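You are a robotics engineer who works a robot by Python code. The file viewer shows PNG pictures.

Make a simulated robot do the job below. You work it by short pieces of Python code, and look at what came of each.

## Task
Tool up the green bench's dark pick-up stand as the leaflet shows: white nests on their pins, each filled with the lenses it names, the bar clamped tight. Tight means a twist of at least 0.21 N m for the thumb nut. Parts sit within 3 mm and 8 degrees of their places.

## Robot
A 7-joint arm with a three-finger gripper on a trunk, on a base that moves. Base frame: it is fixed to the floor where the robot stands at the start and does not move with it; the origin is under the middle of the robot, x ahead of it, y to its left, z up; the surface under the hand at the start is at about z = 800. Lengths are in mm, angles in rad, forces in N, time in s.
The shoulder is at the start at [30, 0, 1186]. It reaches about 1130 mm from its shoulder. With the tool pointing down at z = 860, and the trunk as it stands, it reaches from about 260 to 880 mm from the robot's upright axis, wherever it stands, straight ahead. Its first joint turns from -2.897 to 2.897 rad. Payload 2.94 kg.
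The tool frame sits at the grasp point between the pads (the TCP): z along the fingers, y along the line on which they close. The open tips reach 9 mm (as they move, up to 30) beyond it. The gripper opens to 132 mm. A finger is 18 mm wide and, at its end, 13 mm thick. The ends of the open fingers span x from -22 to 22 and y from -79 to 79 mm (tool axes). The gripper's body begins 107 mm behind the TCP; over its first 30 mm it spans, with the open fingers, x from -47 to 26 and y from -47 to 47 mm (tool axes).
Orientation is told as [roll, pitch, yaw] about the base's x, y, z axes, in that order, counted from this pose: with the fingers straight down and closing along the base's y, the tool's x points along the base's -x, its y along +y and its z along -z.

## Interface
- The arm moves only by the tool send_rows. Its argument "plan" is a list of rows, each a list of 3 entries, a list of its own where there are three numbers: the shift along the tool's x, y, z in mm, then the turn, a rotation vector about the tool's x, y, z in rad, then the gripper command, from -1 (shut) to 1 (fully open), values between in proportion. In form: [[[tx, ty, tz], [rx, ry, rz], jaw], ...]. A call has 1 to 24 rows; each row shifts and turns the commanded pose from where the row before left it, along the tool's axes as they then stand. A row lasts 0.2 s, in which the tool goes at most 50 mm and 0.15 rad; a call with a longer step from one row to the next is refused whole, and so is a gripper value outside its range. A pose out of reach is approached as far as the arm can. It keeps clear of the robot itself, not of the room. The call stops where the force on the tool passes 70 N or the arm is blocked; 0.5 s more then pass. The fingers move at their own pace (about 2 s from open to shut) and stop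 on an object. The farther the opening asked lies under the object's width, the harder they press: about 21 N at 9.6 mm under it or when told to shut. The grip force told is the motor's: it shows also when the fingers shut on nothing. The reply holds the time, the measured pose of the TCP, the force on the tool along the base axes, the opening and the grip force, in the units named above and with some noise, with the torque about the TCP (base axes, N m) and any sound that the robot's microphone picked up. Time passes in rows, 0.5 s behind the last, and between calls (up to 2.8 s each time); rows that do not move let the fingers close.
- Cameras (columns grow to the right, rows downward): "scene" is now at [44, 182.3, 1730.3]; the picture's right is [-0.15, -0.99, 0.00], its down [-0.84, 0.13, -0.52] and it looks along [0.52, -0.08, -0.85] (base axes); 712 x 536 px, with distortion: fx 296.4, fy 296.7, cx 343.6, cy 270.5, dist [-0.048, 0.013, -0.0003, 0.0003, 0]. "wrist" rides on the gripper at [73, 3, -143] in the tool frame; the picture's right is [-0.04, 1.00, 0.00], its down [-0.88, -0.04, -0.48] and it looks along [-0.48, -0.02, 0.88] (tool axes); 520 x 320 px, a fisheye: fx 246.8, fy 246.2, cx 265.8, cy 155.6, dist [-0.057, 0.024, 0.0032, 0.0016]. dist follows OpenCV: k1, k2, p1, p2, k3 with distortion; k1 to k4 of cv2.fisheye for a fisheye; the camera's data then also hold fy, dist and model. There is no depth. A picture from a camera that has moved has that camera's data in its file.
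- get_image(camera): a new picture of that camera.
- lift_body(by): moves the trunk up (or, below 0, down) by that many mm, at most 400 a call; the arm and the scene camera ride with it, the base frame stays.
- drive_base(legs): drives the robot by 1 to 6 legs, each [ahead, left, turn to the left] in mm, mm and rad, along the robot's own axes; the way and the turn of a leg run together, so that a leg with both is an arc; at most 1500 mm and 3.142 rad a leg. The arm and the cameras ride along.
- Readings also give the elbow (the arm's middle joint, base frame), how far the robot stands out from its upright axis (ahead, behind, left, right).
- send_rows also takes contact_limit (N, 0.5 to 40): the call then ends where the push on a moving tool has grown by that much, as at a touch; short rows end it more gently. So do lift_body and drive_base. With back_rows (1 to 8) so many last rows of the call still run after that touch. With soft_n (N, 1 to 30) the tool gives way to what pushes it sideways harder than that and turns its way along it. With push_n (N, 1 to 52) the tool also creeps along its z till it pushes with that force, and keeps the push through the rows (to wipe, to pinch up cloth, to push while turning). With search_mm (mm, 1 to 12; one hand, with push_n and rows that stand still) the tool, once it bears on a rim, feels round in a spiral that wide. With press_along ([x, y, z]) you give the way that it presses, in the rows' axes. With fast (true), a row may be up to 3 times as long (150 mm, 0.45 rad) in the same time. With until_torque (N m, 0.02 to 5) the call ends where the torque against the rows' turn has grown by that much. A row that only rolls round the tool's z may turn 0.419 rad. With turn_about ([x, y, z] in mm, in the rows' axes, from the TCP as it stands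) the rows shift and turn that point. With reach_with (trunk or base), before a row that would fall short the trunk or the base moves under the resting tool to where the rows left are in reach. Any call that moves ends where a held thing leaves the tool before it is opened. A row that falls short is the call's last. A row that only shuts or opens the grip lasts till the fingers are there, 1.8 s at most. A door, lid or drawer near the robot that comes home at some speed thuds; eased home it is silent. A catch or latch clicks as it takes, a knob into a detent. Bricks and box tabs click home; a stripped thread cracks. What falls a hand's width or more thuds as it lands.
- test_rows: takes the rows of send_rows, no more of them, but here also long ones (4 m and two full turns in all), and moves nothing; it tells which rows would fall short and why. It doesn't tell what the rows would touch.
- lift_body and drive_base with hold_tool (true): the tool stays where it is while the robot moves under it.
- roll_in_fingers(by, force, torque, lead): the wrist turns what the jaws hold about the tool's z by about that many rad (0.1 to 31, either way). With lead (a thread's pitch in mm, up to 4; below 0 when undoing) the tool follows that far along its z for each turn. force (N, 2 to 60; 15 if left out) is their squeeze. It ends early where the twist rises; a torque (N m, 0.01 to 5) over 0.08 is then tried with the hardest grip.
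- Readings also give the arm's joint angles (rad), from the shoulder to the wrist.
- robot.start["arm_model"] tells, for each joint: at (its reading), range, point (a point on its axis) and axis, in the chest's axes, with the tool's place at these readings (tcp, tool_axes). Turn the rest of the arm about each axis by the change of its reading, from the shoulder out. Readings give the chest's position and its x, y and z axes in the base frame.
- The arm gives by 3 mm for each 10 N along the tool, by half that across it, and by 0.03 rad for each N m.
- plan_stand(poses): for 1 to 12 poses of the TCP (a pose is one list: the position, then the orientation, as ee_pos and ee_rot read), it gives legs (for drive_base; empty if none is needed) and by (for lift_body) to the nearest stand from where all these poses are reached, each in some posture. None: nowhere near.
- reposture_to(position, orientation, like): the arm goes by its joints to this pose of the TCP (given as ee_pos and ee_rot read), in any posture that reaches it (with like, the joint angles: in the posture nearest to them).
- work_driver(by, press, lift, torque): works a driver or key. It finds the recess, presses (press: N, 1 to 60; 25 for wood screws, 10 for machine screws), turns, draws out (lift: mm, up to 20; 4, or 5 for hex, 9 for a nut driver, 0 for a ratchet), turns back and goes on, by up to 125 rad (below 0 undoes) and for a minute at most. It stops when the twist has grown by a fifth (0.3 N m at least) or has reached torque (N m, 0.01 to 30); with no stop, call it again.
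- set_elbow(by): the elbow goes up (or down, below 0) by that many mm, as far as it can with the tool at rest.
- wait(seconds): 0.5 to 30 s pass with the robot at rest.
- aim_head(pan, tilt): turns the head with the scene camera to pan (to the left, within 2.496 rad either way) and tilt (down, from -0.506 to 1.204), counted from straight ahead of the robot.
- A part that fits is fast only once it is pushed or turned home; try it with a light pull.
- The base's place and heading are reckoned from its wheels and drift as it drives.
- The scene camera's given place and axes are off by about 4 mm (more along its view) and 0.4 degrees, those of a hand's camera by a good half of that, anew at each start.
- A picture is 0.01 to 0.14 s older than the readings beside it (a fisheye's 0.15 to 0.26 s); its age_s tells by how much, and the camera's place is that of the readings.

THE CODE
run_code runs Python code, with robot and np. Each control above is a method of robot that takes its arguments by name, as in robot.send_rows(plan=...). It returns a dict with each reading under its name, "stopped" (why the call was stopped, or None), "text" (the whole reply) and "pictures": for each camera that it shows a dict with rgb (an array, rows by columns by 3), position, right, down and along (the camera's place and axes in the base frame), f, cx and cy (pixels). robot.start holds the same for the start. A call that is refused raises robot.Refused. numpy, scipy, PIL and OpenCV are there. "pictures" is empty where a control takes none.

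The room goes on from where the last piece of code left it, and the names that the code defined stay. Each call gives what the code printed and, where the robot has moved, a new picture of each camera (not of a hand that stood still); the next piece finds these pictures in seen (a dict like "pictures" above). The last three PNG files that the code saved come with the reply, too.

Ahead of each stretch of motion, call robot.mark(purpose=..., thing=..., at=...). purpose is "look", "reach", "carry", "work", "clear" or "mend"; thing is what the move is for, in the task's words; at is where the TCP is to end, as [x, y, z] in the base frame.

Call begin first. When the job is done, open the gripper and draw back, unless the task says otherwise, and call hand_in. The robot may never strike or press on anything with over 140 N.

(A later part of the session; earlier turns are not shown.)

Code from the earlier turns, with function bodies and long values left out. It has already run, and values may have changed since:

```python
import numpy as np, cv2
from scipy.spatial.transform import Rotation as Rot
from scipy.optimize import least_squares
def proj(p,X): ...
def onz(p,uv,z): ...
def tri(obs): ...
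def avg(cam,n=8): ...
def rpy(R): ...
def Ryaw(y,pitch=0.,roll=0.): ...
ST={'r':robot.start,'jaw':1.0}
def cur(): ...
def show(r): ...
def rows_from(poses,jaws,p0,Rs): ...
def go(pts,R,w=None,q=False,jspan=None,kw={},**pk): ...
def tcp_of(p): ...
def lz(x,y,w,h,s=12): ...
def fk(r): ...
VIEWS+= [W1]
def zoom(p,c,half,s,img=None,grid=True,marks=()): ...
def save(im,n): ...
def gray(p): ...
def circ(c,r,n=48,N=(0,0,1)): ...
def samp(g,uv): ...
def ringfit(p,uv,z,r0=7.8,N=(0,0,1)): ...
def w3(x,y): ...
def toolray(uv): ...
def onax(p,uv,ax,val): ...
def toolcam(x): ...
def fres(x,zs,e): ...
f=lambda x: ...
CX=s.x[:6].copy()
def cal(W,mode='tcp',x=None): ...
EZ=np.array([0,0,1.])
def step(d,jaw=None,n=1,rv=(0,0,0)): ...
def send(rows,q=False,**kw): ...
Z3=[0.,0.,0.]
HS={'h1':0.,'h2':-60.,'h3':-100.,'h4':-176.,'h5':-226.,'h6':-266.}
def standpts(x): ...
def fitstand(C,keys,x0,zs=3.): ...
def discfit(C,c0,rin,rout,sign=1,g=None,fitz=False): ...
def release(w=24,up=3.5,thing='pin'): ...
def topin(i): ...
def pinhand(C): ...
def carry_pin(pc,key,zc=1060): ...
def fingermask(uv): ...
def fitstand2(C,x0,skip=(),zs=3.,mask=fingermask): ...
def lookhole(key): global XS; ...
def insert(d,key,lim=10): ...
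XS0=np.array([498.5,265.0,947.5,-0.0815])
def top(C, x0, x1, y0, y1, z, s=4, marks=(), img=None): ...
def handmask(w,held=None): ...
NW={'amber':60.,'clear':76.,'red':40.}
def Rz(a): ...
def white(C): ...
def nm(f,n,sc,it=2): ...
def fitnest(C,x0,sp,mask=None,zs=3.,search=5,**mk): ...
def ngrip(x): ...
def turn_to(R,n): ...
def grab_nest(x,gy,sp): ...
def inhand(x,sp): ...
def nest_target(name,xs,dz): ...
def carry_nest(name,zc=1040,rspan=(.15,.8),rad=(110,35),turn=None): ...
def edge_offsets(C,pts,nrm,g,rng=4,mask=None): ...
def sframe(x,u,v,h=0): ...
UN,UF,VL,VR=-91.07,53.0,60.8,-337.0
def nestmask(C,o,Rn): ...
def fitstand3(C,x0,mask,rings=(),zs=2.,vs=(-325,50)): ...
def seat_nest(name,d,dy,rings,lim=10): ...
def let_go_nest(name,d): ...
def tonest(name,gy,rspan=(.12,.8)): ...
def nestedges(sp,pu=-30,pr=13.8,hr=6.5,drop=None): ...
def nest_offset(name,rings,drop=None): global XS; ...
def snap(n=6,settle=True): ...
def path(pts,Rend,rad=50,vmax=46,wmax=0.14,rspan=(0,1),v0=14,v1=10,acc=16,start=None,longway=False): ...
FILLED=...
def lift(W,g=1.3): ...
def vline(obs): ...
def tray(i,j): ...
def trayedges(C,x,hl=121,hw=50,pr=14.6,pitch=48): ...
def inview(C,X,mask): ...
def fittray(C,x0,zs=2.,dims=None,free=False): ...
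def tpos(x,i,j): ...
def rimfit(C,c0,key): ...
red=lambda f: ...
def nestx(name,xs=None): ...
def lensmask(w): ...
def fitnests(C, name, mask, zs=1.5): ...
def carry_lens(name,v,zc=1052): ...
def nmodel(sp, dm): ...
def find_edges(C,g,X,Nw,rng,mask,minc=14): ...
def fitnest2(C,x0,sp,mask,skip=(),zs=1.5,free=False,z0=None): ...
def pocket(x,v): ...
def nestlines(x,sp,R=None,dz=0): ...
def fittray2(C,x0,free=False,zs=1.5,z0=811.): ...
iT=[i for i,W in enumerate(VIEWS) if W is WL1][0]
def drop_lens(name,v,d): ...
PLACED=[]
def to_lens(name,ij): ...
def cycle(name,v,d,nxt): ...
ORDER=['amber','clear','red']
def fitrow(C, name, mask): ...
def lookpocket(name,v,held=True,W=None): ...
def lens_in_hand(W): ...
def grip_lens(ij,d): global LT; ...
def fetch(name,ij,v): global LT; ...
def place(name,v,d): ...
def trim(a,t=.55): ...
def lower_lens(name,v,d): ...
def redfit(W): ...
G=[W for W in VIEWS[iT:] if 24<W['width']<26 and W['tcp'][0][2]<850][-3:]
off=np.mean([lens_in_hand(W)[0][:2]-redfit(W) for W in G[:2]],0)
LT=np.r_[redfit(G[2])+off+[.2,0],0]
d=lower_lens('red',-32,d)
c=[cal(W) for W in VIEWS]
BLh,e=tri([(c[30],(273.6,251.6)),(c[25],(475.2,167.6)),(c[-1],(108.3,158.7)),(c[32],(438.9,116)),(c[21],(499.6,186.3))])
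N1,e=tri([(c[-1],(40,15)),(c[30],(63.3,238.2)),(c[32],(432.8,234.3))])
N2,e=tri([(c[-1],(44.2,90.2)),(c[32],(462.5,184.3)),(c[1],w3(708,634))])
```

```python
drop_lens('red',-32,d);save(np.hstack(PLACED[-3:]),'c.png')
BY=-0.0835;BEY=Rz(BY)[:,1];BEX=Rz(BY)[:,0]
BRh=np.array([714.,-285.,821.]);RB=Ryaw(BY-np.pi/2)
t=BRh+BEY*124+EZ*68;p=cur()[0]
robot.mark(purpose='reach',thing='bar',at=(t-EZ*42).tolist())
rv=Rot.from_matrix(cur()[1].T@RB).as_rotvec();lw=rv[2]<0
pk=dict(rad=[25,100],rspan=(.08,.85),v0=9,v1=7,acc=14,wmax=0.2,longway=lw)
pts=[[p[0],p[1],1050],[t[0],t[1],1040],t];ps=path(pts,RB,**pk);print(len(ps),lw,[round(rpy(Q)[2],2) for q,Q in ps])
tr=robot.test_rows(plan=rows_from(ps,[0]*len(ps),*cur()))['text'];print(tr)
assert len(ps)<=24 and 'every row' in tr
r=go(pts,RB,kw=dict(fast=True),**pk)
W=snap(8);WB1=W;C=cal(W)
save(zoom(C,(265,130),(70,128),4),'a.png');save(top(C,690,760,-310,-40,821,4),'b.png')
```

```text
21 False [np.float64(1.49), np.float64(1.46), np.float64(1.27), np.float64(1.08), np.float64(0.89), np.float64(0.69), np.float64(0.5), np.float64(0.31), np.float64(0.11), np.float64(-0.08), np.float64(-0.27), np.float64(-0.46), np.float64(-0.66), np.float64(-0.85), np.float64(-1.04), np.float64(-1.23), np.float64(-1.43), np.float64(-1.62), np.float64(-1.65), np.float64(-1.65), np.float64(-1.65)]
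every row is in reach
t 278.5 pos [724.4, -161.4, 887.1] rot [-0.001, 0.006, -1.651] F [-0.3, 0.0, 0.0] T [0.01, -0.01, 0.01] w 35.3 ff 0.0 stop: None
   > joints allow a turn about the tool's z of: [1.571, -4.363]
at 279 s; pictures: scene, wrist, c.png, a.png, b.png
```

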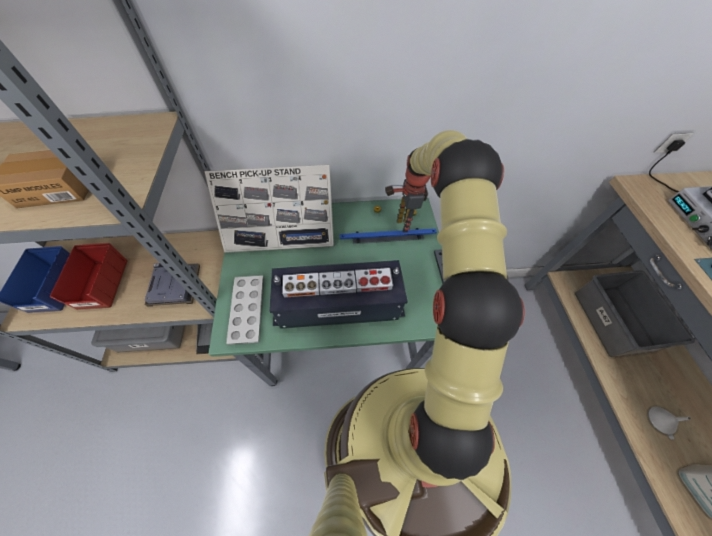

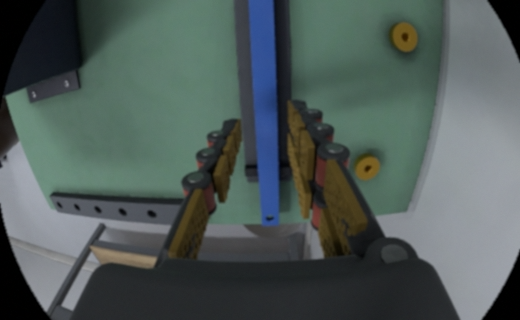

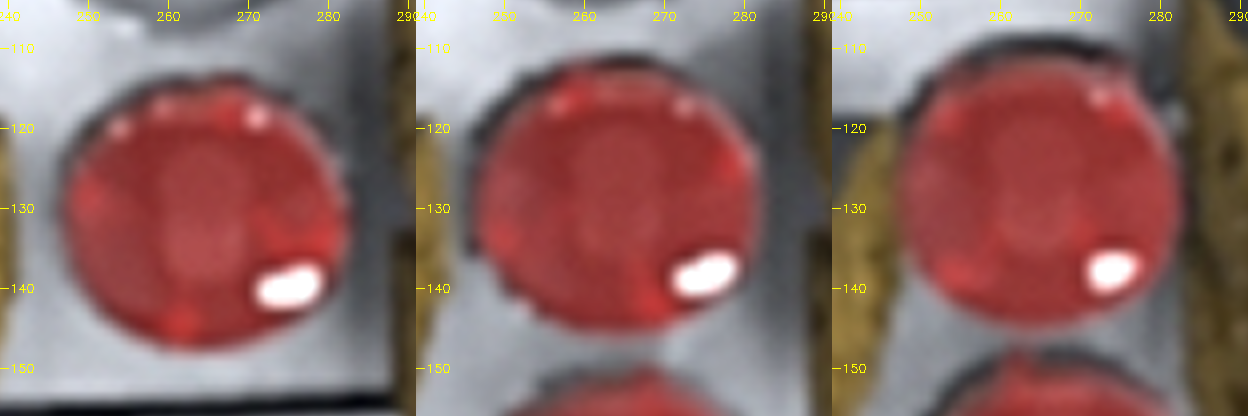

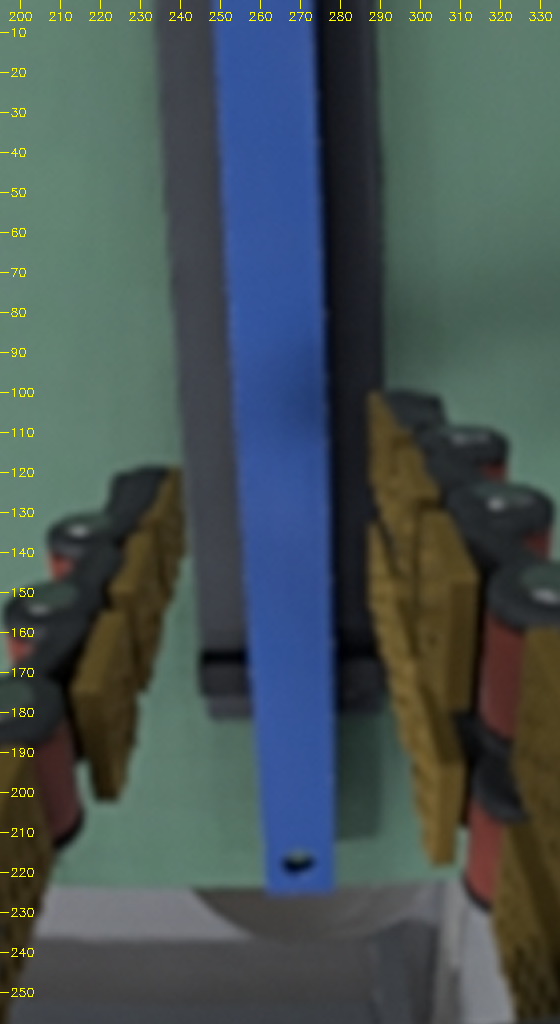

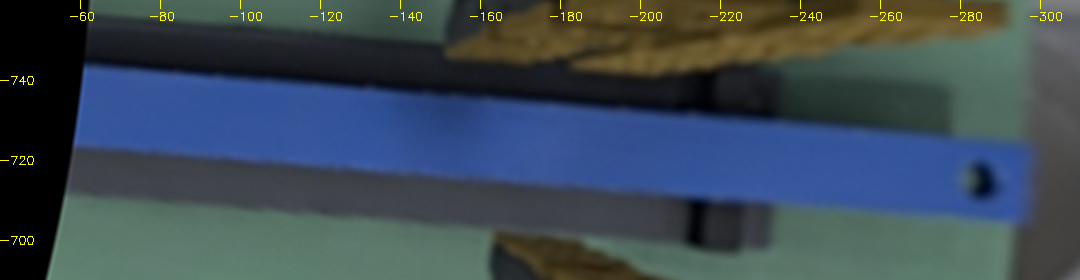

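```python
def blue(W): f=W['f32'];return f[...,2]-.5*(f[...,0]+f[...,1])
def holepx(W,uv0,r=5):
    g=blue(W);x0,y0=int(round(uv0[0])),int(round(uv0[1]));yy,xx=np.mgrid[y0-4:y0+5,x0-r:x0+r+1];pa=g[yy,xx];bg=np.percentile(pa,80);w=np.clip((bg-pa)/bg-.15,0,.55)
    return np.array([(w*xx).sum(),(w*yy).sum()])/w.sum()
def fitbar(C,h0,yaw0,mask,z,lo=20,hi=260):
    # h0: right hole; returns lateral shift, yaw, width
    g=blue(C);h=np.array([h0[0],h0[1],z]);yaw=yaw0;wd=20.
    for rng in(4,2):
        R=Rz(yaw);s=np.arange(lo,hi,3.);P=np.r_[np.c_[0*s+wd/2,s,0*s],np.c_[0*s-wd/2,s,0*s]];N=np.r_[np.tile([-1.,0,0],(len(s),1)),np.tile([1.,0,0],(len(s),1))]
        uv,ok=find_edges(C,g,P@R.T+h,N@R.T,rng,mask);X=(onz(C,uv[ok],z)-h)@R;sg=-N[ok,0]
        f=lambda y:(X[:,0]-y[0]+y[1]*X[:,1]-sg*y[2]/2)/.15
        q=least_squares(f,[0,0,wd],loss='soft_l1');h=h+R[:,0]*q.x[0];yaw+=q.x[1];wd=q.x[2]
    return h,yaw,wd,np.median(np.abs(q.fun))*.15,ok.sum()
hp=holepx(WB1,(269.5,217.3));print(hp)
for z in(819,821,823): 
    h=onz(C,hp,z);print(z,h,fitbar(C,h,BY,handmask(35),z))
for i in(21,30): print(i,proj(c[i],[714.5,-284,821]))
save(np.hstack([zoom(VIEWS[21],proj(c[21],[714.5,-284,821]),14,14),zoom(VIEWS[30],proj(c[30],[714.5,-284,821]),14,14),zoom(WB1,(269,217),14,14)]),'a.png')
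S5=avg('scene',8);save(zoom(S5,(340,280),(75,30),9),'b.png')
save(np.hstack([zoom(WB1,(404,37),22,12),zoom(WB1,(367,168),22,12)]),'c.png')
```

```text
[269.34 217.19]
819 [ 714.63 -285.96  819.  ] (array([ 715.18, -286.01,  819.  ]), np.float64(-0.0815167374804384), np.float64(20.713871040209128), np.float64(0.06624038882033911), np.int64(138))
821 [ 714.83 -284.13  821.  ] (array([ 715.36, -284.17,  821.  ]), np.float64(-0.08155576175218592), np.float64(20.516239294222494), np.float64(0.06649784499836464), np.int64(137))
823 [ 715.02 -282.29  823.  ] (array([ 715.56, -282.34,  823.  ]), np.float64(-0.08152597366633914), np.float64(20.321581217458608), np.float64(0.06470592218243354), np.int64(135))
21 [274.48 213.6 ]
30 [ 13.71 173.55]
at 279 s; pictures: a.png, b.png, c.png
```

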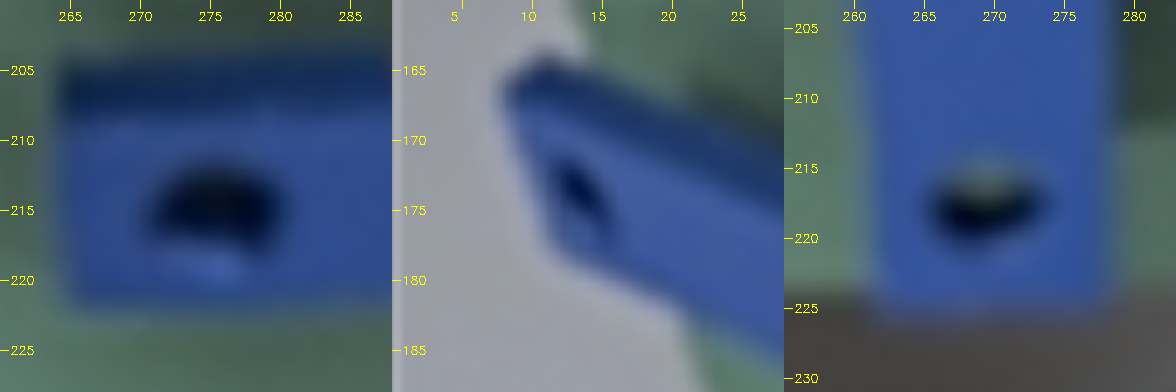

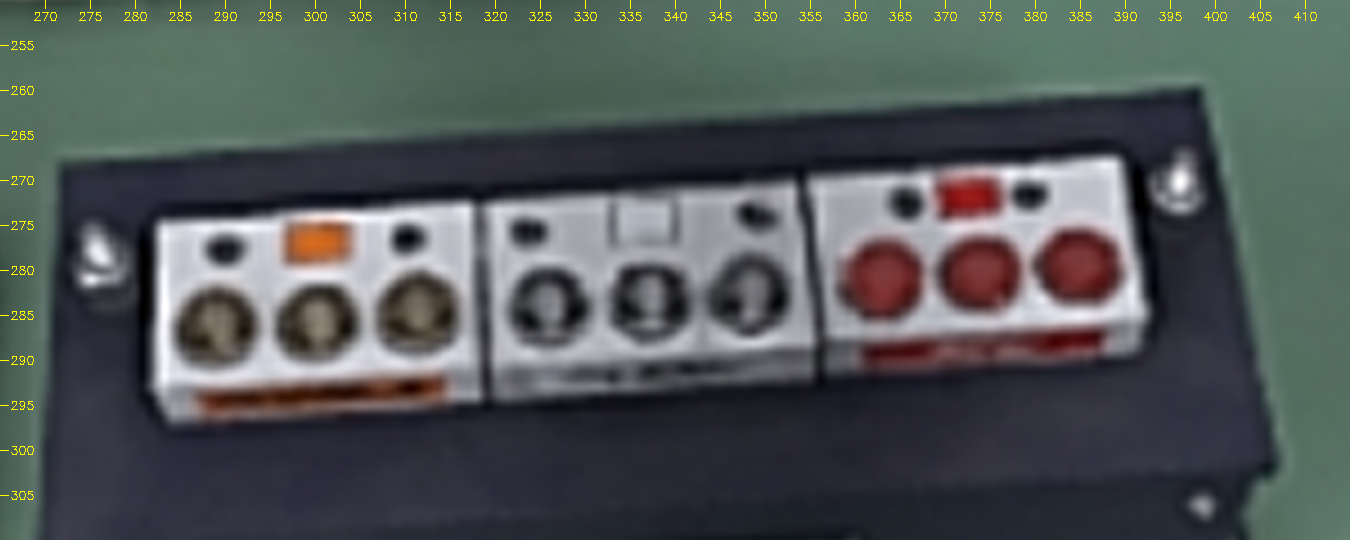

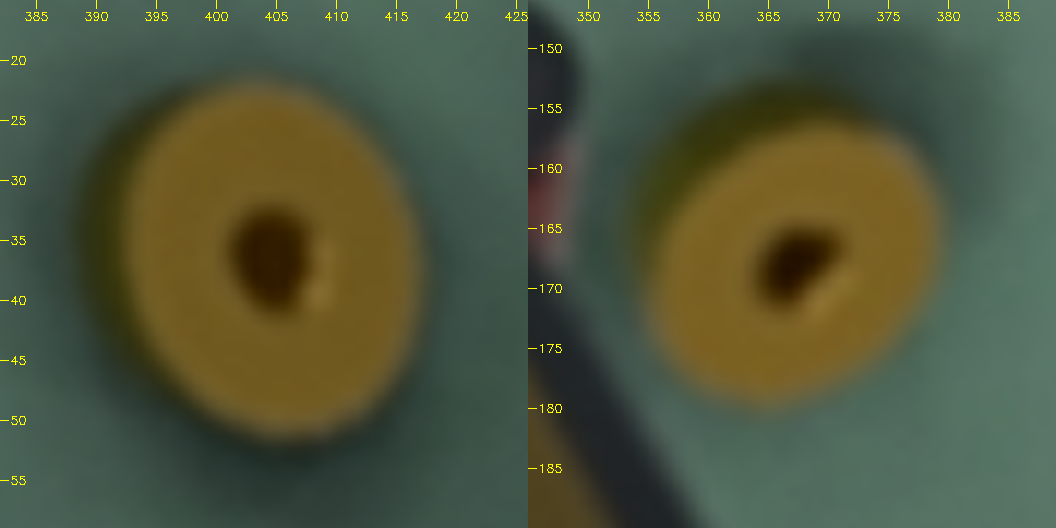

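```python
X,e=tri([(c[21],(275.3,215.3)),(c[30],(13.9,174.6)),(cal(WB1),(269.5,217.8))]);print(X,e)
zb=821.0;h=onz(C,(269.5,217.8),zb);h,yb,wd,_,_=fitbar(C,h,BY,handmask(35),zb);print(h,yb)
RB=Ryaw(yb-np.pi/2);t=h+Rz(yb)[:,1]*124.3+EZ*24.5-RB@[0,.3,0]
robot.mark(purpose='reach',thing='bar',at=t.tolist())
r=go([t+EZ*20,t],RB,rad=12,vmax=16,v0=10,v1=4,acc=6,rspan=(0,.6))
W=snap();WB2=W;C=cal(W);hp2=holepx(W,proj(C,h));print(proj(C,h),hp2)
X,e=tri([(cal(WB1),hp+[0,.6]),(C,hp2+[0,.6])]);print('parallax',X,e)
for z in(819,821,823): 
    h2=onz(C,hp2+[0,.6],z);q=fitbar(C,h2,yb,handmask(35),z,hi=220);print(z,q,cur()[1].T@(q[0]-cur()[0]))
save(zoom(C,(265,130),(70,128),4),'a.png')
```

```text
[ 715.37 -283.29  822.37] [array([-0. , -0.3]), array([-0.4,  0.1]), array([ 0.2, -0.4])]
[ 715.29 -285.15  821.  ] -0.08154297280976498
t 280.2 pos [726.0, -159.9, 847.3] rot [0.004, -0.004, -1.652] F [1.1, 0.2, -0.3] T [0.0, -0.01, 0.0] w 35.3 ff 0.0 stop: None
   > joints allow a turn about the tool's z of: [1.571, -4.363]
[269.18 243.1 ] [269.81 242.18]
parallax [ 715.17 -286.72  819.25] [array([ 0.5, -0. ]), array([-0.6,  0. ])]
819 (array([ 716.57, -287.1 ,  819.  ]), np.float64(-0.08259626846888779), np.float64(20.651860904674322), np.float64(0.059569891832007116), np.int64(134)) [-127.61    1.02   29.01]
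821 (array([ 716.79, -284.78,  821.  ]), np.float64(-0.08262789867494194), np.float64(20.410064868746645), np.float64(0.05448132357905867), np.int64(134)) [-125.29    1.06   27.01]
823 (array([ 717.01, -282.47,  823.  ]), np.float64(-0.08262940431700179), np.float64(20.167850983911023), np.float64(0.05684075457370863), np.int64(132)) [-122.98    1.09   25.  ]
at 281 s; pictures: scene, wrist, a.png
```

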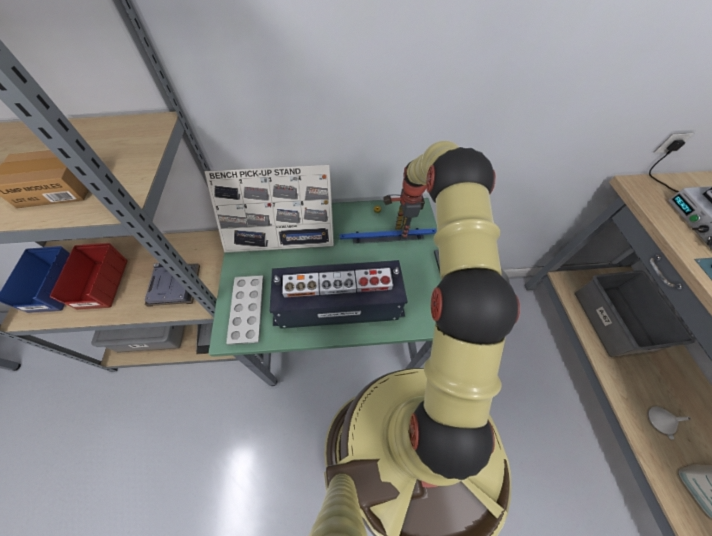

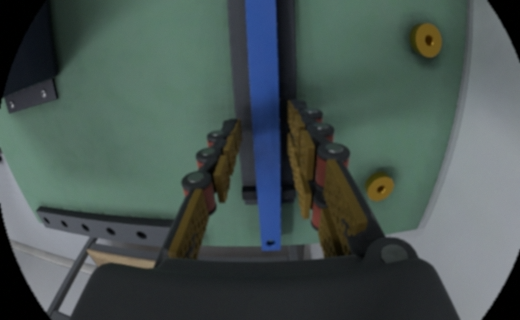

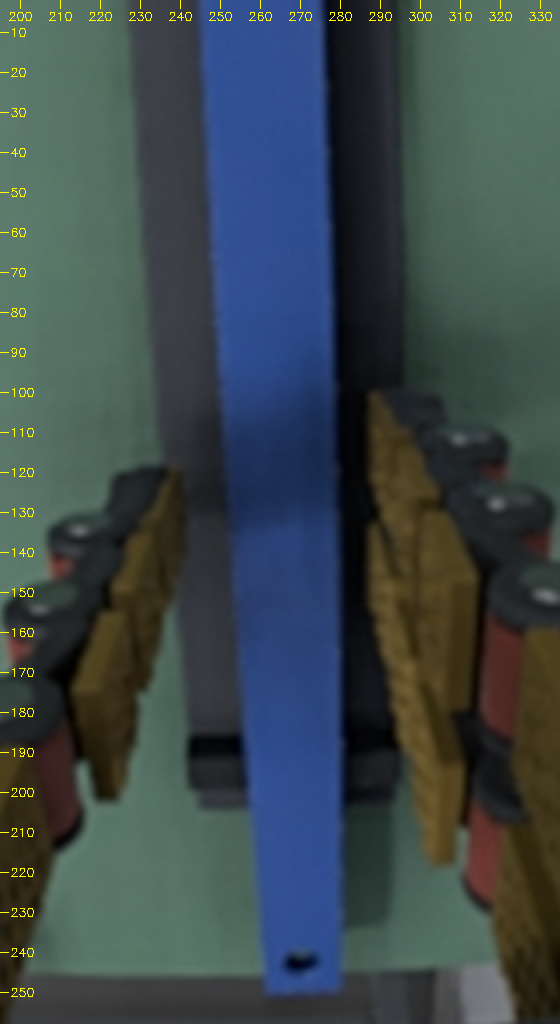

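```python
r=send(step([0.5,-1.0,-2.6])+step([0,0,0])+[[Z3,Z3,-1.]])
W=snap(8);WB3=W;show(ST['r']);C=cal(W);hp3=holepx(W,hp2+[0,1]);print(hp3)
for z in(819,821,823): 
    h2=onz(C,hp3+[0,.6],z);q=fitbar(C,h2,yb,handmask(17),z,hi=220);print(z,q,cur()[1].T@(q[0]-cur()[0]))
save(np.hstack([zoom(C,(265,130),(50,128),4),zoom(C,(265,125),(32,43),12,img=lift(W,1.5))[:1024]]),'a.png')
```

```text
t 282.1 pos [725.0, -161.7, 843.7] rot [0.002, -0.004, -1.652] F [0.0, -0.1, 1.2] T [-0.09, 0.02, -0.05] w 19.9 ff 20.9 stop: None
   > mean force: [0.07, 0.08, -0.23]
   > joints allow a turn about the tool's z of: [1.571, -4.363]
t 282.6 pos [724.9, -161.6, 843.7] rot [0.002, -0.004, -1.652] F [-0.1, -0.5, 0.5] T [0.01, 0.03, 0.03] w 19.9 ff 21.1 stop: None
   > mean force: [-0.09, -0.06, -0.32]
[268.56 243.84]
819 (array([ 713.97, -287.09,  819.  ]), np.float64(-0.08715439111317208), np.float64(20.592916041080365), np.float64(0.04108400807341006), np.int64(70)) [-125.86   -0.76   25.2 ]
821 (array([ 714.22, -284.75,  821.  ]), np.float64(-0.08715570375910285), np.float64(20.348565318296792), np.float64(0.050445510991609765), np.int64(68)) [-123.52   -0.7    23.19]
823 (array([ 714.47, -282.41,  823.  ]), np.float64(-0.08714687186691769), np.float64(20.10524969547512), np.float64(0.043661586572230966), np.int64(68)) [-121.17   -0.64   21.18]
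at 283 s; pictures: scene, wrist, a.png
```

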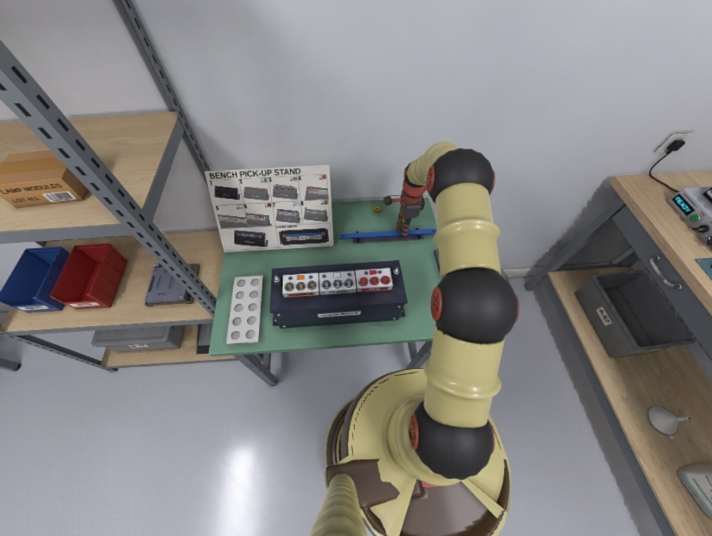

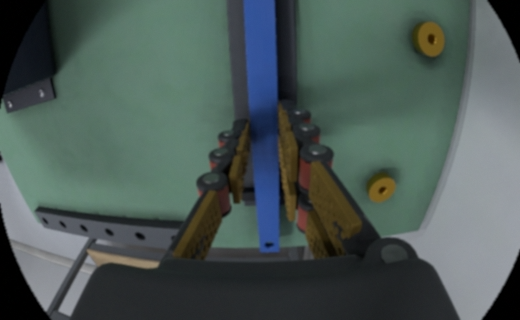

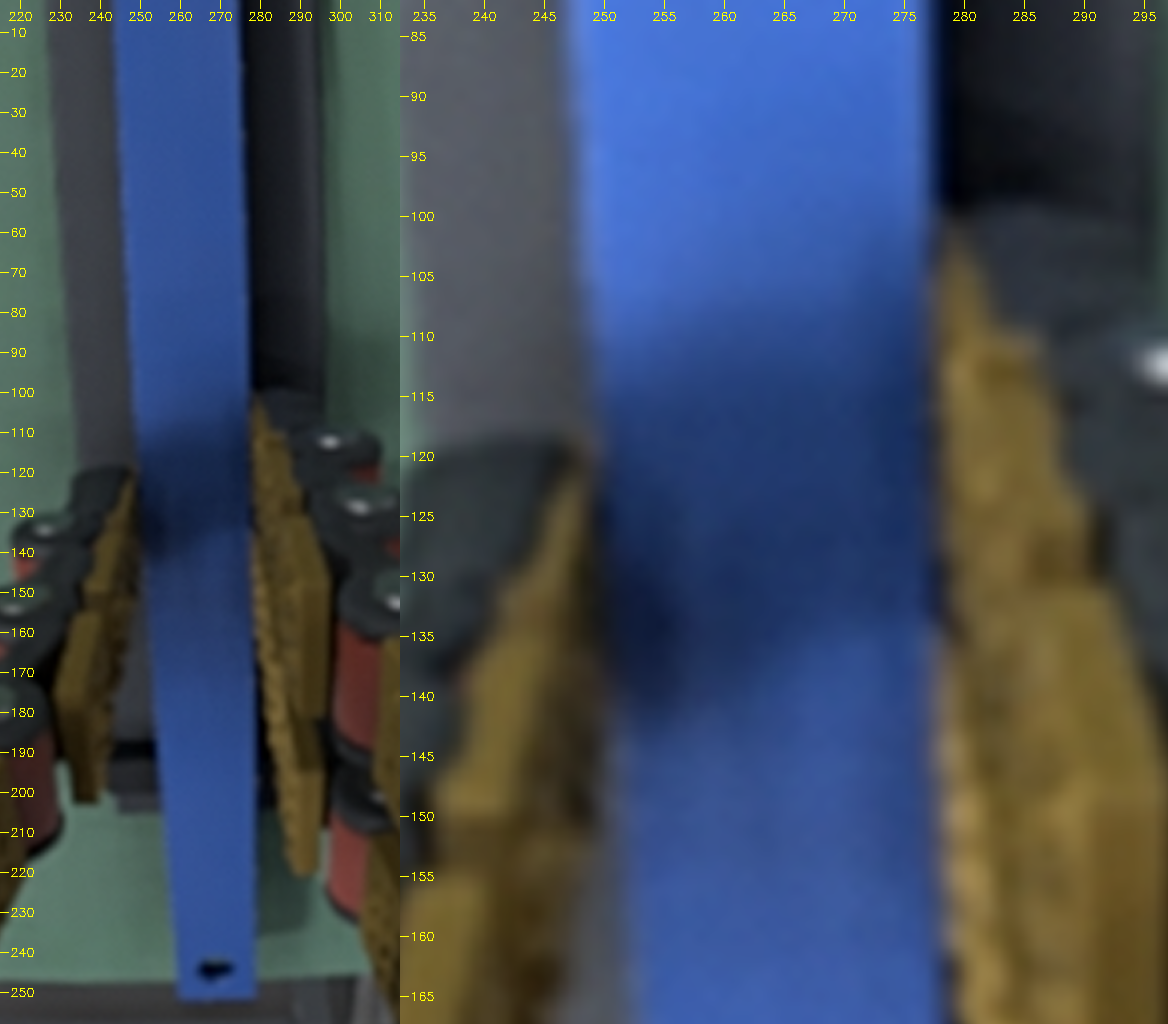

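```python
BH=np.array([-124.4,-0.7,24.]);BDY=-0.006
SR=sframe(XS0,[0],[-316])[0];SL=sframe(XS0,[0],[40])[0]
RBs=Ryaw(XS0[3]-BDY-np.pi/2);tb=SR+EZ*(40.5+10+6)-RBs@BH
robot.mark(purpose='carry',thing='bar',at=(tb-EZ*26).tolist())
r=send(step([0,0,4])+step([0,0,9])+step([0,0,14])+step([0,0,13]))
W=snap(8);show(ST['r']);C=cal(W);hp4=holepx(W,hp3);print(hp3,hp4)
def bar_in_hand(W):
    T=dict(W);T.update({k:toolcam(CX)[k] for k in('position','right','down','along')});g=blue(W);m=handmask(17)
    s=np.arange(-112,98,2.);out=[]
    for sg in(1,-1):
        P=np.c_[s,0*s+sg*10,0*s+24];uv,ok=find_edges(T,g,P,np.tile([0,-sg,0.],(len(s),1)),2.5,m*0);X=onz(T,uv,24);ok&=~((s>-62)&(s<30));out.append((X,ok))
    ok=out[0][1]&out[1][1];a,b=out[0][0][ok],out[1][0][ok];x=(a[:,0]+b[:,0])/2
    return np.polyfit(x,(a[:,1]+b[:,1])/2,1),np.polyfit(x,a[:,1]-b[:,1],1),ok.sum()
np.set_printoptions(precision=4);print(bar_in_hand(WB3),bar_in_hand(W));np.set_printoptions(precision=2)
```

```text
t 283.8 pos [725.3, -160.5, 885.5] rot [0.001, 0.001, -1.65] F [-0.1, 0.6, -1.3] T [-0.09, 0.01, -0.01] w 19.9 ff 21.5 stop: None
   > joints allow a turn about the tool's z of: [1.571, -4.363]
t 284.3 pos [725.5, -160.6, 883.5] rot [0.001, -0.001, -1.65] F [1.1, -0.2, -2.2] T [-0.08, 0.0, 0.0] w 19.9 ff 20.6 stop: None
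   > mean force: [0.23, 0.56, -2.01]
[268.56 243.84] [268.19 243.85]
(array([0.0056, 0.0213]), array([ 0.0008, 20.4853]), np.int64(59)) (array([ 0.0056, -0.09  ]), array([ 0.0009, 20.1586]), np.int64(59))
at 284 s; pictures: scene, wrist
```

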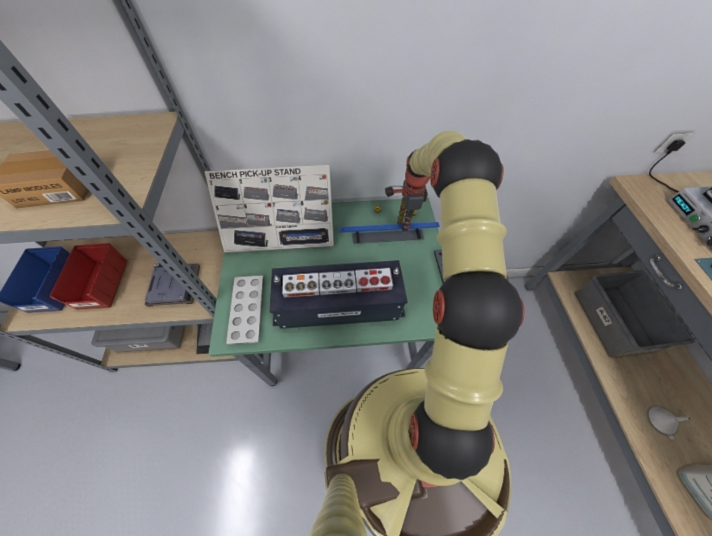

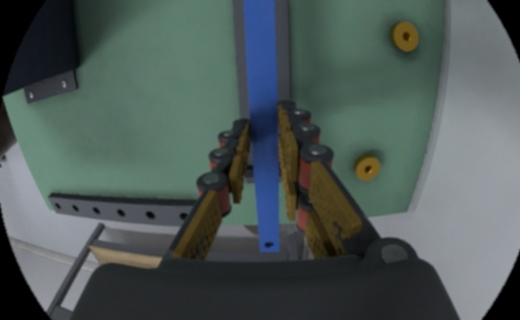

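```python
p=cur()[0];print(tb)
r=go([[p[0],p[1],1058],[tb[0],tb[1],1058],tb],RBs,rad=[70,22],v0=12,v1=4,acc=9,vmax=36,rspan=(0,.8))
W=snap(10);WB4=W;show(ST['r']);C=cal(W);print(holepx(W,hp3));np.set_printoptions(precision=4);print(bar_in_hand(W));np.set_printoptions(precision=2)
def barmask(w=20):
    m=handmask(w);T=toolcam(CX);s=np.linspace(-140,130,30)
    cv2.fillPoly(m,[np.int32(np.round(proj(T,np.r_[np.c_[s,0*s+11.5,0*s+24],np.c_[s,0*s-11.5,0*s+24][::-1]])))],1);return m
XX,e,n=fitrow(C,'clear',barmask());print(XX,e,n)
XS,n,e,me=fitstand3(C,XS0,barmask(),[]);print(XS[:3],round(XS[3],4),n,me)
vv=np.linspace(VR,VL,40)
save(zoom(C,(265,130),(110,128),4,marks=[proj(C,l) for k in ORDER for l in nestlines(XX[k],NW[k])]+[proj(C,sframe(XS,vv*0+u,vv)) for u in(UN,UF)]),'a.png')
save(zoom(C,(268,235),(35,25),16,img=lift(W,1.5),marks=[proj(C,circ(sframe(XS,[0],[-316],h)[0],r_)) for h,r_ in((22,9),(40.5,3.8))]),'b.png')
```

```text
[ 482.86   74.04 1028.  ]
t 288.7 pos [482.8, 73.9, 1029.1] rot [0.001, -0.001, -1.65] F [0.0, -0.1, -1.4] T [-0.09, -0.01, -0.02] w 19.9 ff 20.9 stop: None
   > joints allow a turn about the tool's z of: [1.047, -4.712]
t 289.2 pos [482.9, 74.0, 1029.1] rot [0.001, -0.003, -1.652] F [-0.7, -0.1, -2.1] T [-0.07, 0.06, 0.02] w 19.9 ff 21.1 stop: None
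   > mean force: [0.16, 0.08, -1.55]
[268.44 243.82]
(array([0.0066, 0.1044]), array([-0.0009, 20.2146]), np.int64(59))
{'amber': array([494.66, 233.89, 973.2 ,  -0.08]), 'clear': array([485.87, 126.25, 973.2 ,  -0.08]), 'red': array([478.13,  19.32, 973.2 ,  -0.09])} 0.03868543875059771 [0, 46, 11]
[497.39 265.   950.39] -0.0801 54 0.5364009327273145
at 289 s; pictures: scene, wrist, a.png, b.png
```

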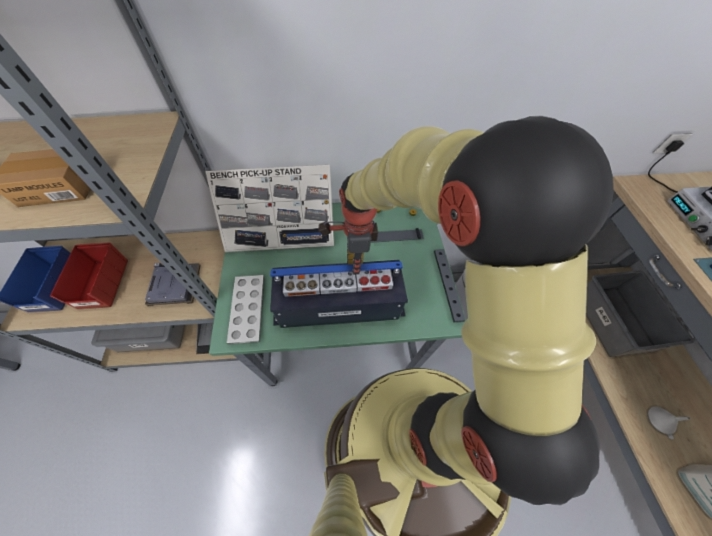

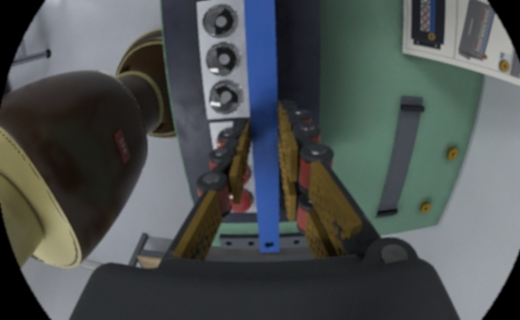

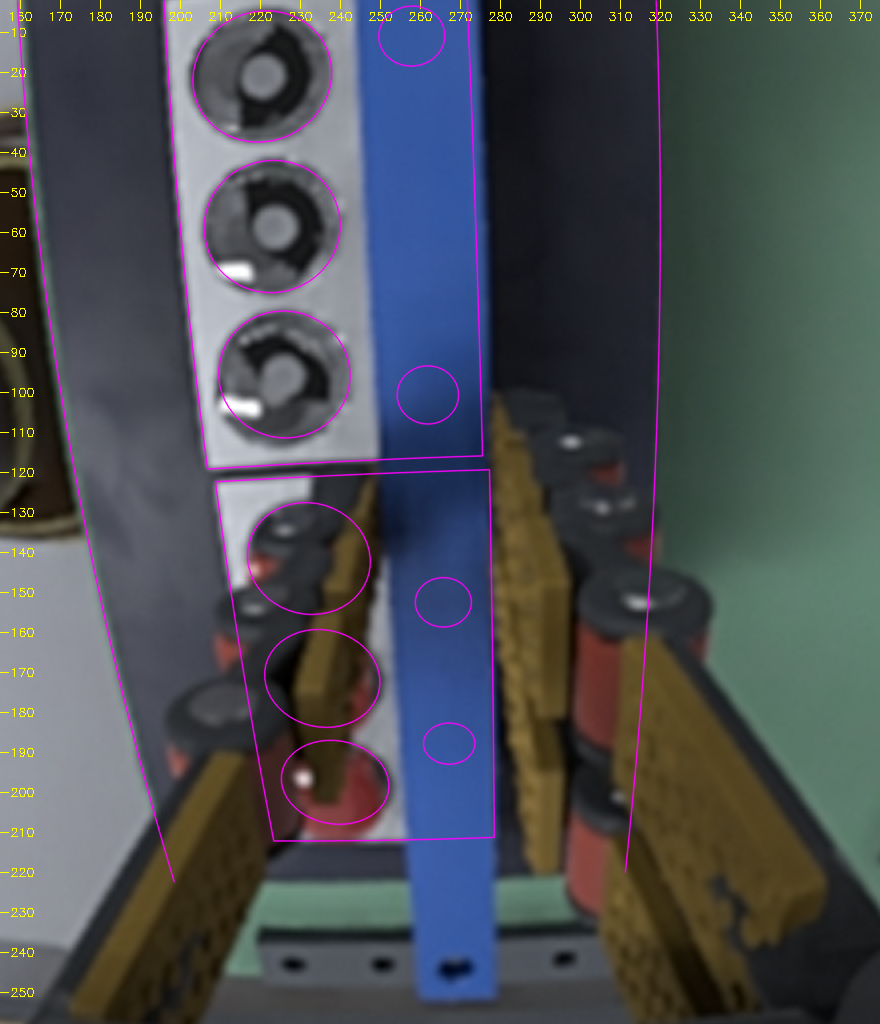

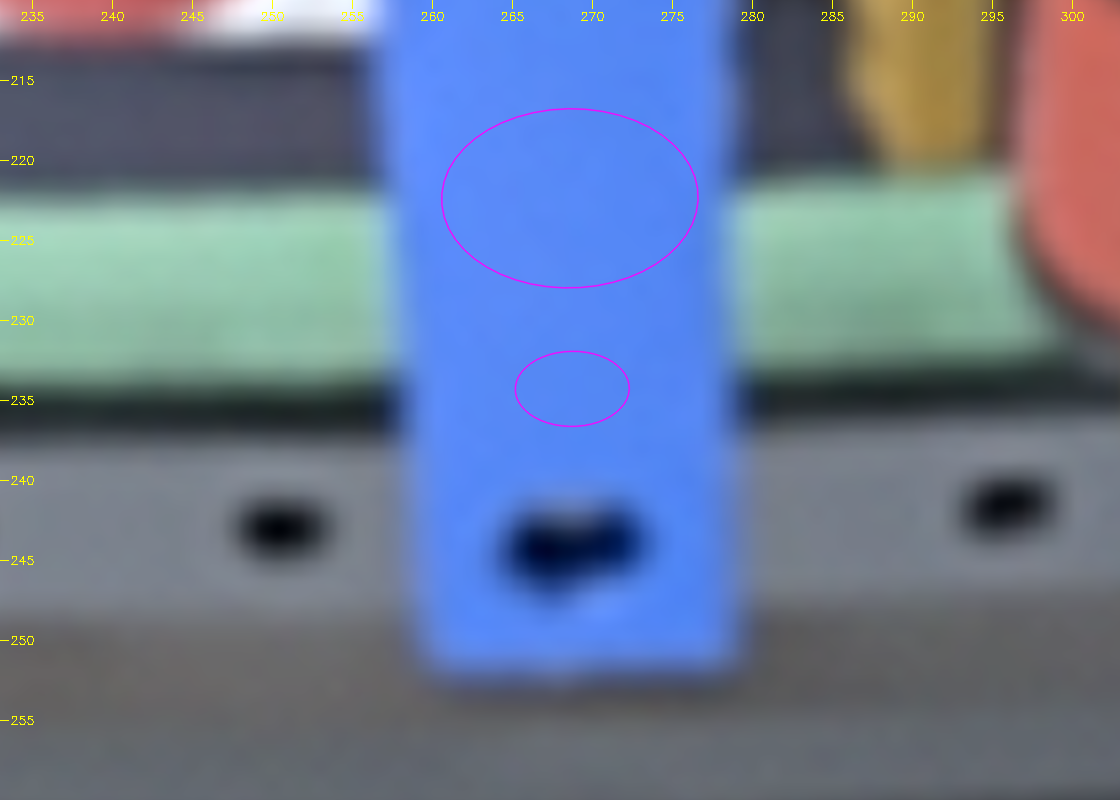

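```python
def green(W): f=W['f32'];return f[...,1]-.5*(f[...,0]+f[...,2])
def fitplate(C,x0,mask,key='g',zs=3,ends=True,dims=None,verbose=False,vr=(VR+4,VL-4)):
    un,uf,vl,vr_=dims if dims is not None else (UN,UF,VL,VR)
    g=green(C)*2 if key=='g' else C['f32'][...,1];x=np.array(x0,float)
    vv=np.arange(vr[0],vr[1],3.);uu=np.arange(un+4,uf-4,3.)
    P=np.r_[np.c_[0*vv+un,vv,0*vv],np.c_[0*vv+uf,vv,0*vv],np.c_[uu,0*uu+vr_,0*uu],np.c_[uu,0*uu+vl,0*uu]]
    N=np.r_[np.tile([-1.,0,0],(len(vv),1)),np.tile([1.,0,0],(len(vv),1)),np.tile([0,-1.,0],(len(uu),1)),np.tile([0,1.,0],(len(uu),1))]
    K=np.r_[0*vv,0*vv+1,0*uu+2,0*uu+3]
    for rng in(4,2.5,2):
        R=Rz(x[3]);Pw=P@R.T+x[:3];uv,ok=find_edges(C,g,Pw,N@R.T,rng,mask,minc=10)
        ok&=samp(green(C),proj(C,Pw+N@R.T*3.5))>8;ok&=np.linalg.norm(Pw-C['position'],axis=1)<330
        f=lambda y:np.r_[(((onz(C,uv[ok],y[2])-y[:3])@Rz(y[3])-P[ok])*N[ok]).sum(1)/.2,(y[2]-x0[2])/zs,(y[1]-x0[1])/10]
        s=least_squares(f,x,loss='soft_l1');x=s.x
    e=s.fun[:-2]*.2
    if verbose:
        for k in range(4): print(k,e[K[ok]==k][::3])
    return x,np.median(np.abs(e)),[int((K[ok]==k).sum()) for k in range(4)]
for key in('g','G'):
    x,e,n=fitplate(C,XS0,barmask(),key,verbose=True);print(key,x[:3],round(x[3],4),e,n)
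# the same fit where bushes or the stud are seen too
for i in(16,19,22):
    F0=set(FILLED);FILLED={k for k in HS if k<{16:'h4',19:'h5',22:'h6'}[i]};xq,_=fitstand2(c[i],XS0,skip=({16:'h4',19:'h5',22:'h6'}[i],));FILLED=F0
    x,e,n=fitplate(c[i],xq,handmask(10),'G');print(i,x[:3]-xq[:3],round(x[3]-xq[3],4),e,n)
iR=[i for i,W in enumerate(VIEWS) if abs(W['tcp'][0][1]-5)<22 and W['tcp'][0][2]>980 and abs(rpy(W['tcp'][1])[2]-1.49)<.05];print(iR)
for i in iR:
    x,e,n=fitplate(c[i],XS0,handmask(VIEWS[i]['width']),'G');c0=sframe(x,[0],[-316],22)[0];cc,sc=discfit(c[i],c0,8.3,10.8);print(i,x[:3],round(x[3],4),round(e,2),n,'stud',(cc-c0)@Rz(x[3]))
```

```text
0 [ 0.    0.14  0.05  0.07 -0.03 -0.03 -0.07  0.01]
1 [ 0.32 -0.01  0.12 -0.13  0.08 -0.16 -0.19  0.07 -0.02 -0.01  0.04 -0.09  0.05  0.03]
2 [-0.09 -0.1 ]
3 []
g [498.52 262.67 947.17] -0.0842 0.08271576262680469 [23, 40, 4, 0]
0 [-0.01 -0.01 -0.1  -0.06 -0.05  0.08  0.38]
1 [ 0.06 -0.16  0.03 -0.34 -0.14 -0.31  0.02  0.05  0.07  0.15 -0.15  0.06  0.25  0.37]
2 [0.07 0.05]
3 []
G [498.22 262.48 947.18] -0.0823 0.0666245003936794 [19, 40, 4, 0]
16 [0.01 0.09 0.12] -0.0 0.08259890565248895 [111, 53, 40, 3]
19 [-0.09 -0.1   0.24] 0.0006 0.07971065173954628 [104, 35, 42, 0]
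22 [ 0.07  0.18 -0.63] 0.0015 0.05649524270937434 [99, 32, 39, 0]
[36, 37, 82, 83, 84, 85, 88, 89, 90, 91]
36 [499.56 264.85 948.11] -0.0815 0.09 [29, 47, 22, 0] stud [0.09 0.53 0.  ]
37 [498.97 265.04 947.55] -0.0816 0.07 [29, 36, 24, 0] stud [0.15 0.62 0.  ]
82 [498.4  265.3  948.01] -0.081 0.1 [38, 51, 23, 0] stud [0.13 0.67 0.  ]
83 [499.46 264.57 948.9 ] -0.0813 0.07 [38, 52, 22, 0] stud [0.15 0.62 0.  ]
84 [498.21 262.26 948.97] -0.0816 0.08 [39, 53, 24, 0] stud [0.3  4.42 0.  ]
85 [499.37 265.49 948.8 ] -0.0823 0.07 [33, 48, 6, 0] stud [0.29 1.11 0.  ]
88 [498.19 263.33 949.1 ] -0.0793 0.08 [28, 41, 21, 0] stud [0.02 1.11 0.  ]
89 [498.28 264.04 948.4 ] -0.0794 0.1 [28, 41, 22, 0] stud [0.11 1.16 0.  ]
90 [498.39 264.2  947.84] -0.0793 0.08 [28, 41, 22, 0] stud [0.02 1.17 0.  ]
Traceback (most recent call last):
  File "code87", line 27, in <module>
    x,e,n=fitplate(c[i],XS0,handmask(VIEWS[i]['width']),'G');c0=sframe(x,[0],[-316],22)[0];cc,sc=discfit(c[i],c0,8.3,10.8);print(i,x[:3],round(x[3],4),round(e,2),n,'stud',(cc-c0)@Rz(x[3]))
                   ~^^^
IndexError: list index out of range
at 289 s; pictures: none, as the robot has not moved
```

```python
def bar_offsets(W,verbose=True):
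    C=cal(W);m=barmask();p,R=W['tcp']
    xa,e1,n=fitplate(C,XS0,m,'g');xb,e2,n=fitplate(C,XS0,m,'G');x=(xa+xb)/2
    g=white(C);Rs=Rz(x[3]);ys=[]
    for v,sg,uu in((-190,1,np.arange(-46,-16,2.)),(-194,-1,np.arange(-46,-34,2.)),(-298,1,np.arange(-19,-13,1.))):
        P=sframe(x,uu,0*uu+v,24.8);uv,ok=find_edges(C,g,P,np.tile(Rs[:,1]*sg,(len(uu),1)),2.8,m*0);ok&=inview(C,P,m)|(v==-298)
        if ok.any(): ys.append((v,round(np.median(((onz(C,uv[ok],x[2]+24.8)-x[:3])@Rs[:,1]))-v,2),int(ok.sum())))
    cl,wd,_=bar_in_hand(W);hp=holepx(W,hp3)
    T=toolcam(CX);hx=onz(T,hp+[0,.6],BZ)[0]
    hr=p+R@np.array([hx,np.polyval(cl,hx),BZ]);hl=p+R@np.array([hx+356,np.polyval(cl,hx+356),BZ])
    sr=sframe(x,[0],[-315.8],40.5)[0];sl=sframe(x,[0],[40.2],40.5)[0]
    if verbose: print('plate',x[:3],round(xa[3],4),round(xb[3],4),n,'nest ends',ys,'hole x',round(hx,2),'line',np.round(cl,4).tolist());print('right stud - hole',(sr-hr)@Rs,'left',(sl-hl)@Rs)
    return sr-hr,sl-hl,x
BZ=24.0
dr,dl,x=bar_offsets(WB4)
for Wq in (WB1,WB2,WB3):
    pass
# height of the bar's top in the hand, from the rest's far rib seen before and after lifting
print(cur()[0])
```

```text
plate [498.37 262.57 947.18] -0.0842 -0.0823 [19, 40, 4, 0] nest ends [(-190, np.float64(0.68), 6), (-194, np.float64(1.61), 5), (-298, np.float64(0.26), 6)] hole x -124.43 line [0.0066, 0.1044]
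right stud - hole [  0.18  -2.09 -17.8 ] left [ -1.44  -2.09 -16.73]
[ 482.9   74.  1029.1]
at 289 s; pictures: none, as the robot has not moved
```

```python
r=send(step([-0.4,-1.0,-8],n=2,rv=[0,0,0.0045]))
W=snap(10);WB5=W;show(ST['r']);dr,dl,x=bar_offsets(W)
```

```text
t 290.1 pos [483.4, 72.6, 1020.5] rot [0.001, 0.0, -1.642] F [-0.2, -0.2, -2.4] T [-0.02, 0.0, 0.01] w 19.9 ff 21.1 stop: None
   > joints allow a turn about the tool's z of: [1.222, -4.712]
t 290.6 pos [483.1, 72.9, 1020.9] rot [0.001, 0.0, -1.64] F [0.1, 1.0, -1.7] T [-0.06, 0.01, 0.01] w 19.9 ff 21.0 stop: None
   > mean force: [0.11, 0.07, -1.65]
plate [498.28 263.87 948.35] -0.0805 -0.0804 [0, 40, 4, 0] nest ends [(-190, np.float64(-0.01), 7), (-194, np.float64(1.0), 6), (-298, np.float64(0.84), 6)] hole x -124.43 line [0.0062, 0.1201]
right stud - hole [-1.    0.2  -8.05] left [ 0.81  0.2  -8.05]
at 291 s; pictures: scene, wrist
```

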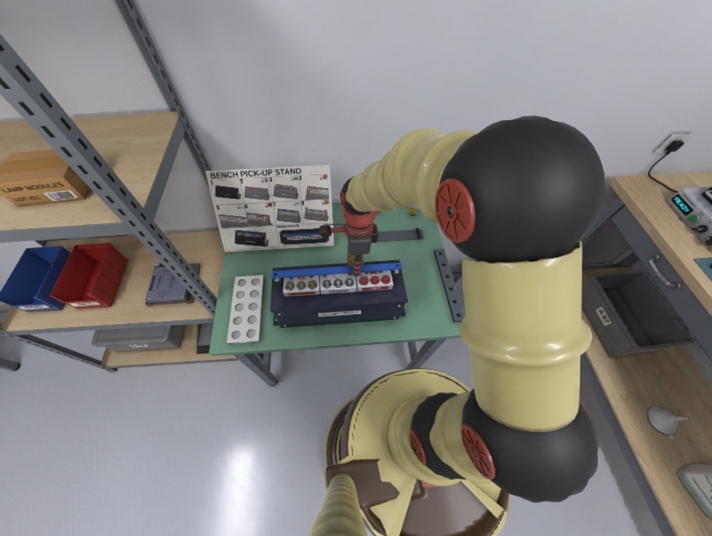

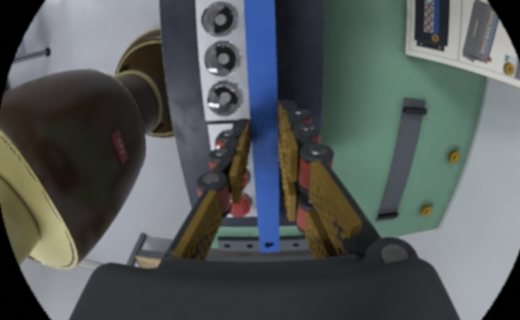

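```python
def fitplate2(W,x0,ref=None):
    C=cal(W);m=barmask();x=np.array(x0,float);G=C['f32'][...,1];gw=white(C);gg=green(C)*2
    vv=np.arange(VR+4,0,3.);vn=np.r_[np.arange(-186,-92,2.),np.arange(-230,-197,2.)]
    sets=[(np.c_[0*vv+UN,vv,0*vv],[-1.,0,0],G),(np.c_[0*vv+UF,vv,0*vv],[1.,0,0],G),(np.c_[0*vv+UF,vv,0*vv],[1.,0,0],gg),(np.c_[0*vn-49.,vn,0*vn+24.8],[1.,0,0],gw)]
    for rng in(2.5,1.8):
        R=Rz(x[3]);O=[]
        for P,n,g in sets:
            Pw=P@R.T+x[:3];uv,ok=find_edges(C,g,Pw,np.tile(R@n,(len(P),1)),rng,m,minc=10);ok&=np.linalg.norm(Pw-C['position'],axis=1)<300;O.append((uv[ok],P[ok]))
        def res(y): return [((onz(C,uv,y[2]+P[0,2])-y[:3])@Rz(y[3]))[:,0]-P[:,0] for uv,P in O]
        def f(y):
            e=res(y)
            if ref is not None: e[3]=e[3]-np.interp(O[3][1][:,1],*ref)
            else: e=e[:3]
            return np.r_[np.concatenate(e)/.2,(y[2]-x0[2])/3,(y[1]-x0[1])/.1]
        s=least_squares(f,x,loss='soft_l1');x=s.x
    e=res(x);v=O[3][1][:,1];o=np.argsort(v)
    return x,[(len(k),round(float(np.median(np.abs(k))),2)) for k in e],(v[o],e[3][o])
x4,e,REF=fitplate2(WB4,[498.37,263.2,947.2,-0.083]);print(x4[:3],round(x4[3],4),e)
def bar_off2(W,x0):
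    x,e,_=fitplate2(W,x0,REF);C=cal(W);p,R=W['tcp'];Rs=Rz(x[3]);g=white(C);ys=[]
    for v,sg,uu in((-190,1,np.arange(-46,-16,2.)),(-194,-1,np.arange(-46,-34,2.)),(-298,1,np.arange(-19,-13,1.))):
        P=sframe(x,uu,0*uu+v,24.8);uv,ok=find_edges(C,g,P,np.tile(Rs[:,1]*sg,(len(uu),1)),2.8,barmask()*0);ok&=inview(C,P,barmask())|(v==-298)
        if ok.any(): ys.append(np.median(((onz(C,uv[ok],x[2]+24.8)-x[:3])@Rs[:,1]))-v)
    x[:3]+=Rs[:,1]*(np.mean(ys)-.3)
    cl,wd,_=bar_in_hand(W);hx=onz(toolcam(CX),holepx(W,hp3)+[0,.6],BZ)[0]
    hr=p+R@np.array([hx,np.polyval(cl,hx),BZ]);hl=p+R@np.array([hx+356,np.polyval(cl,hx+356),BZ])
    sr=sframe(x,[0.1],[-315.8],40.5)[0];sl=sframe(x,[0.1],[40.2],40.5)[0]
    print(x[:3],round(x[3],4),e,np.array(ys),'right',(sr-hr)@Rs,'left',(sl-hl)@Rs);return (sr-hr)@Rs,(sl-hl)@Rs,x
bar_off2(WB4,x4);dr,dl,x5=bar_off2(WB5,[498.3,264,948,-0.081])
```

```text
[498.78 263.2  947.79] -0.0865 [(63, 0.47), (40, 0.11), (40, 0.1), (55, 1.05)]
[498.78 263.32 947.8 ] -0.0864 [(63, 0.48), (40, 0.11), (40, 0.1), (55, 1.05)] [0.11 1.03 0.13] right [ -0.39  -1.31 -17.18] left [ -0.87  -1.31 -16.11]
[498.7  263.81 947.84] -0.0825 [(39, 0.2), (40, 0.13), (40, 0.08), (56, 1.01)] [-0.43  0.56  0.2 ] right [-1.11  0.17 -8.56] left [ 1.41  0.18 -8.56]
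at 291 s; pictures: none, as the robot has not moved
```

```python
robot.mark(purpose='carry',thing='bar',at=(cur()[0]-EZ*18).tolist())
r=send(step([-0.2,0,0],rv=[0,0,-0.0028])+step([0,0,0])+step([0,0,-9],n=6),contact_limit=4)
W=snap(10);WB6=W;show(ST['r']);dr,dl,x6=bar_off2(W,x5);C=cal(W)
S6=avg('scene',8)
save(np.hstack([zoom(C,(268,235),(22,22),14,img=lift(W,1.5)),zoom(C,(235,120),(44,44),7)]),'b.png')
save(zoom(S6,(340,275),(75,25),9),'a.png')
```

```text
t 292.6 pos [481.9, 72.7, 1011.0] rot [-0.001, 0.004, -1.644] F [0.2, -0.1, -1.5] T [-0.07, 0.02, -0.03] w 19.9 ff 20.8 stop: None
   > joints allow a turn about the tool's z of: [1.222, -4.712]
t 293.1 pos [481.7, 72.7, 1011.1] rot [-0.001, 0.004, -1.644] F [0.6, 0.3, -1.8] T [-0.09, 0.0, -0.07] w 19.9 ff 20.7 stop: None
   > mean force: [0.02, 0.25, -1.61]
[497.87 264.84 948.03] -0.0828 [(33, 0.13), (35, 0.11), (40, 0.05), (55, 0.97)] [0.92 1.63 1.45] right [-0.15  1.89  1.93] left [0.96 1.89 0.51]
at 293 s; pictures: scene, wrist, b.png, a.png
```

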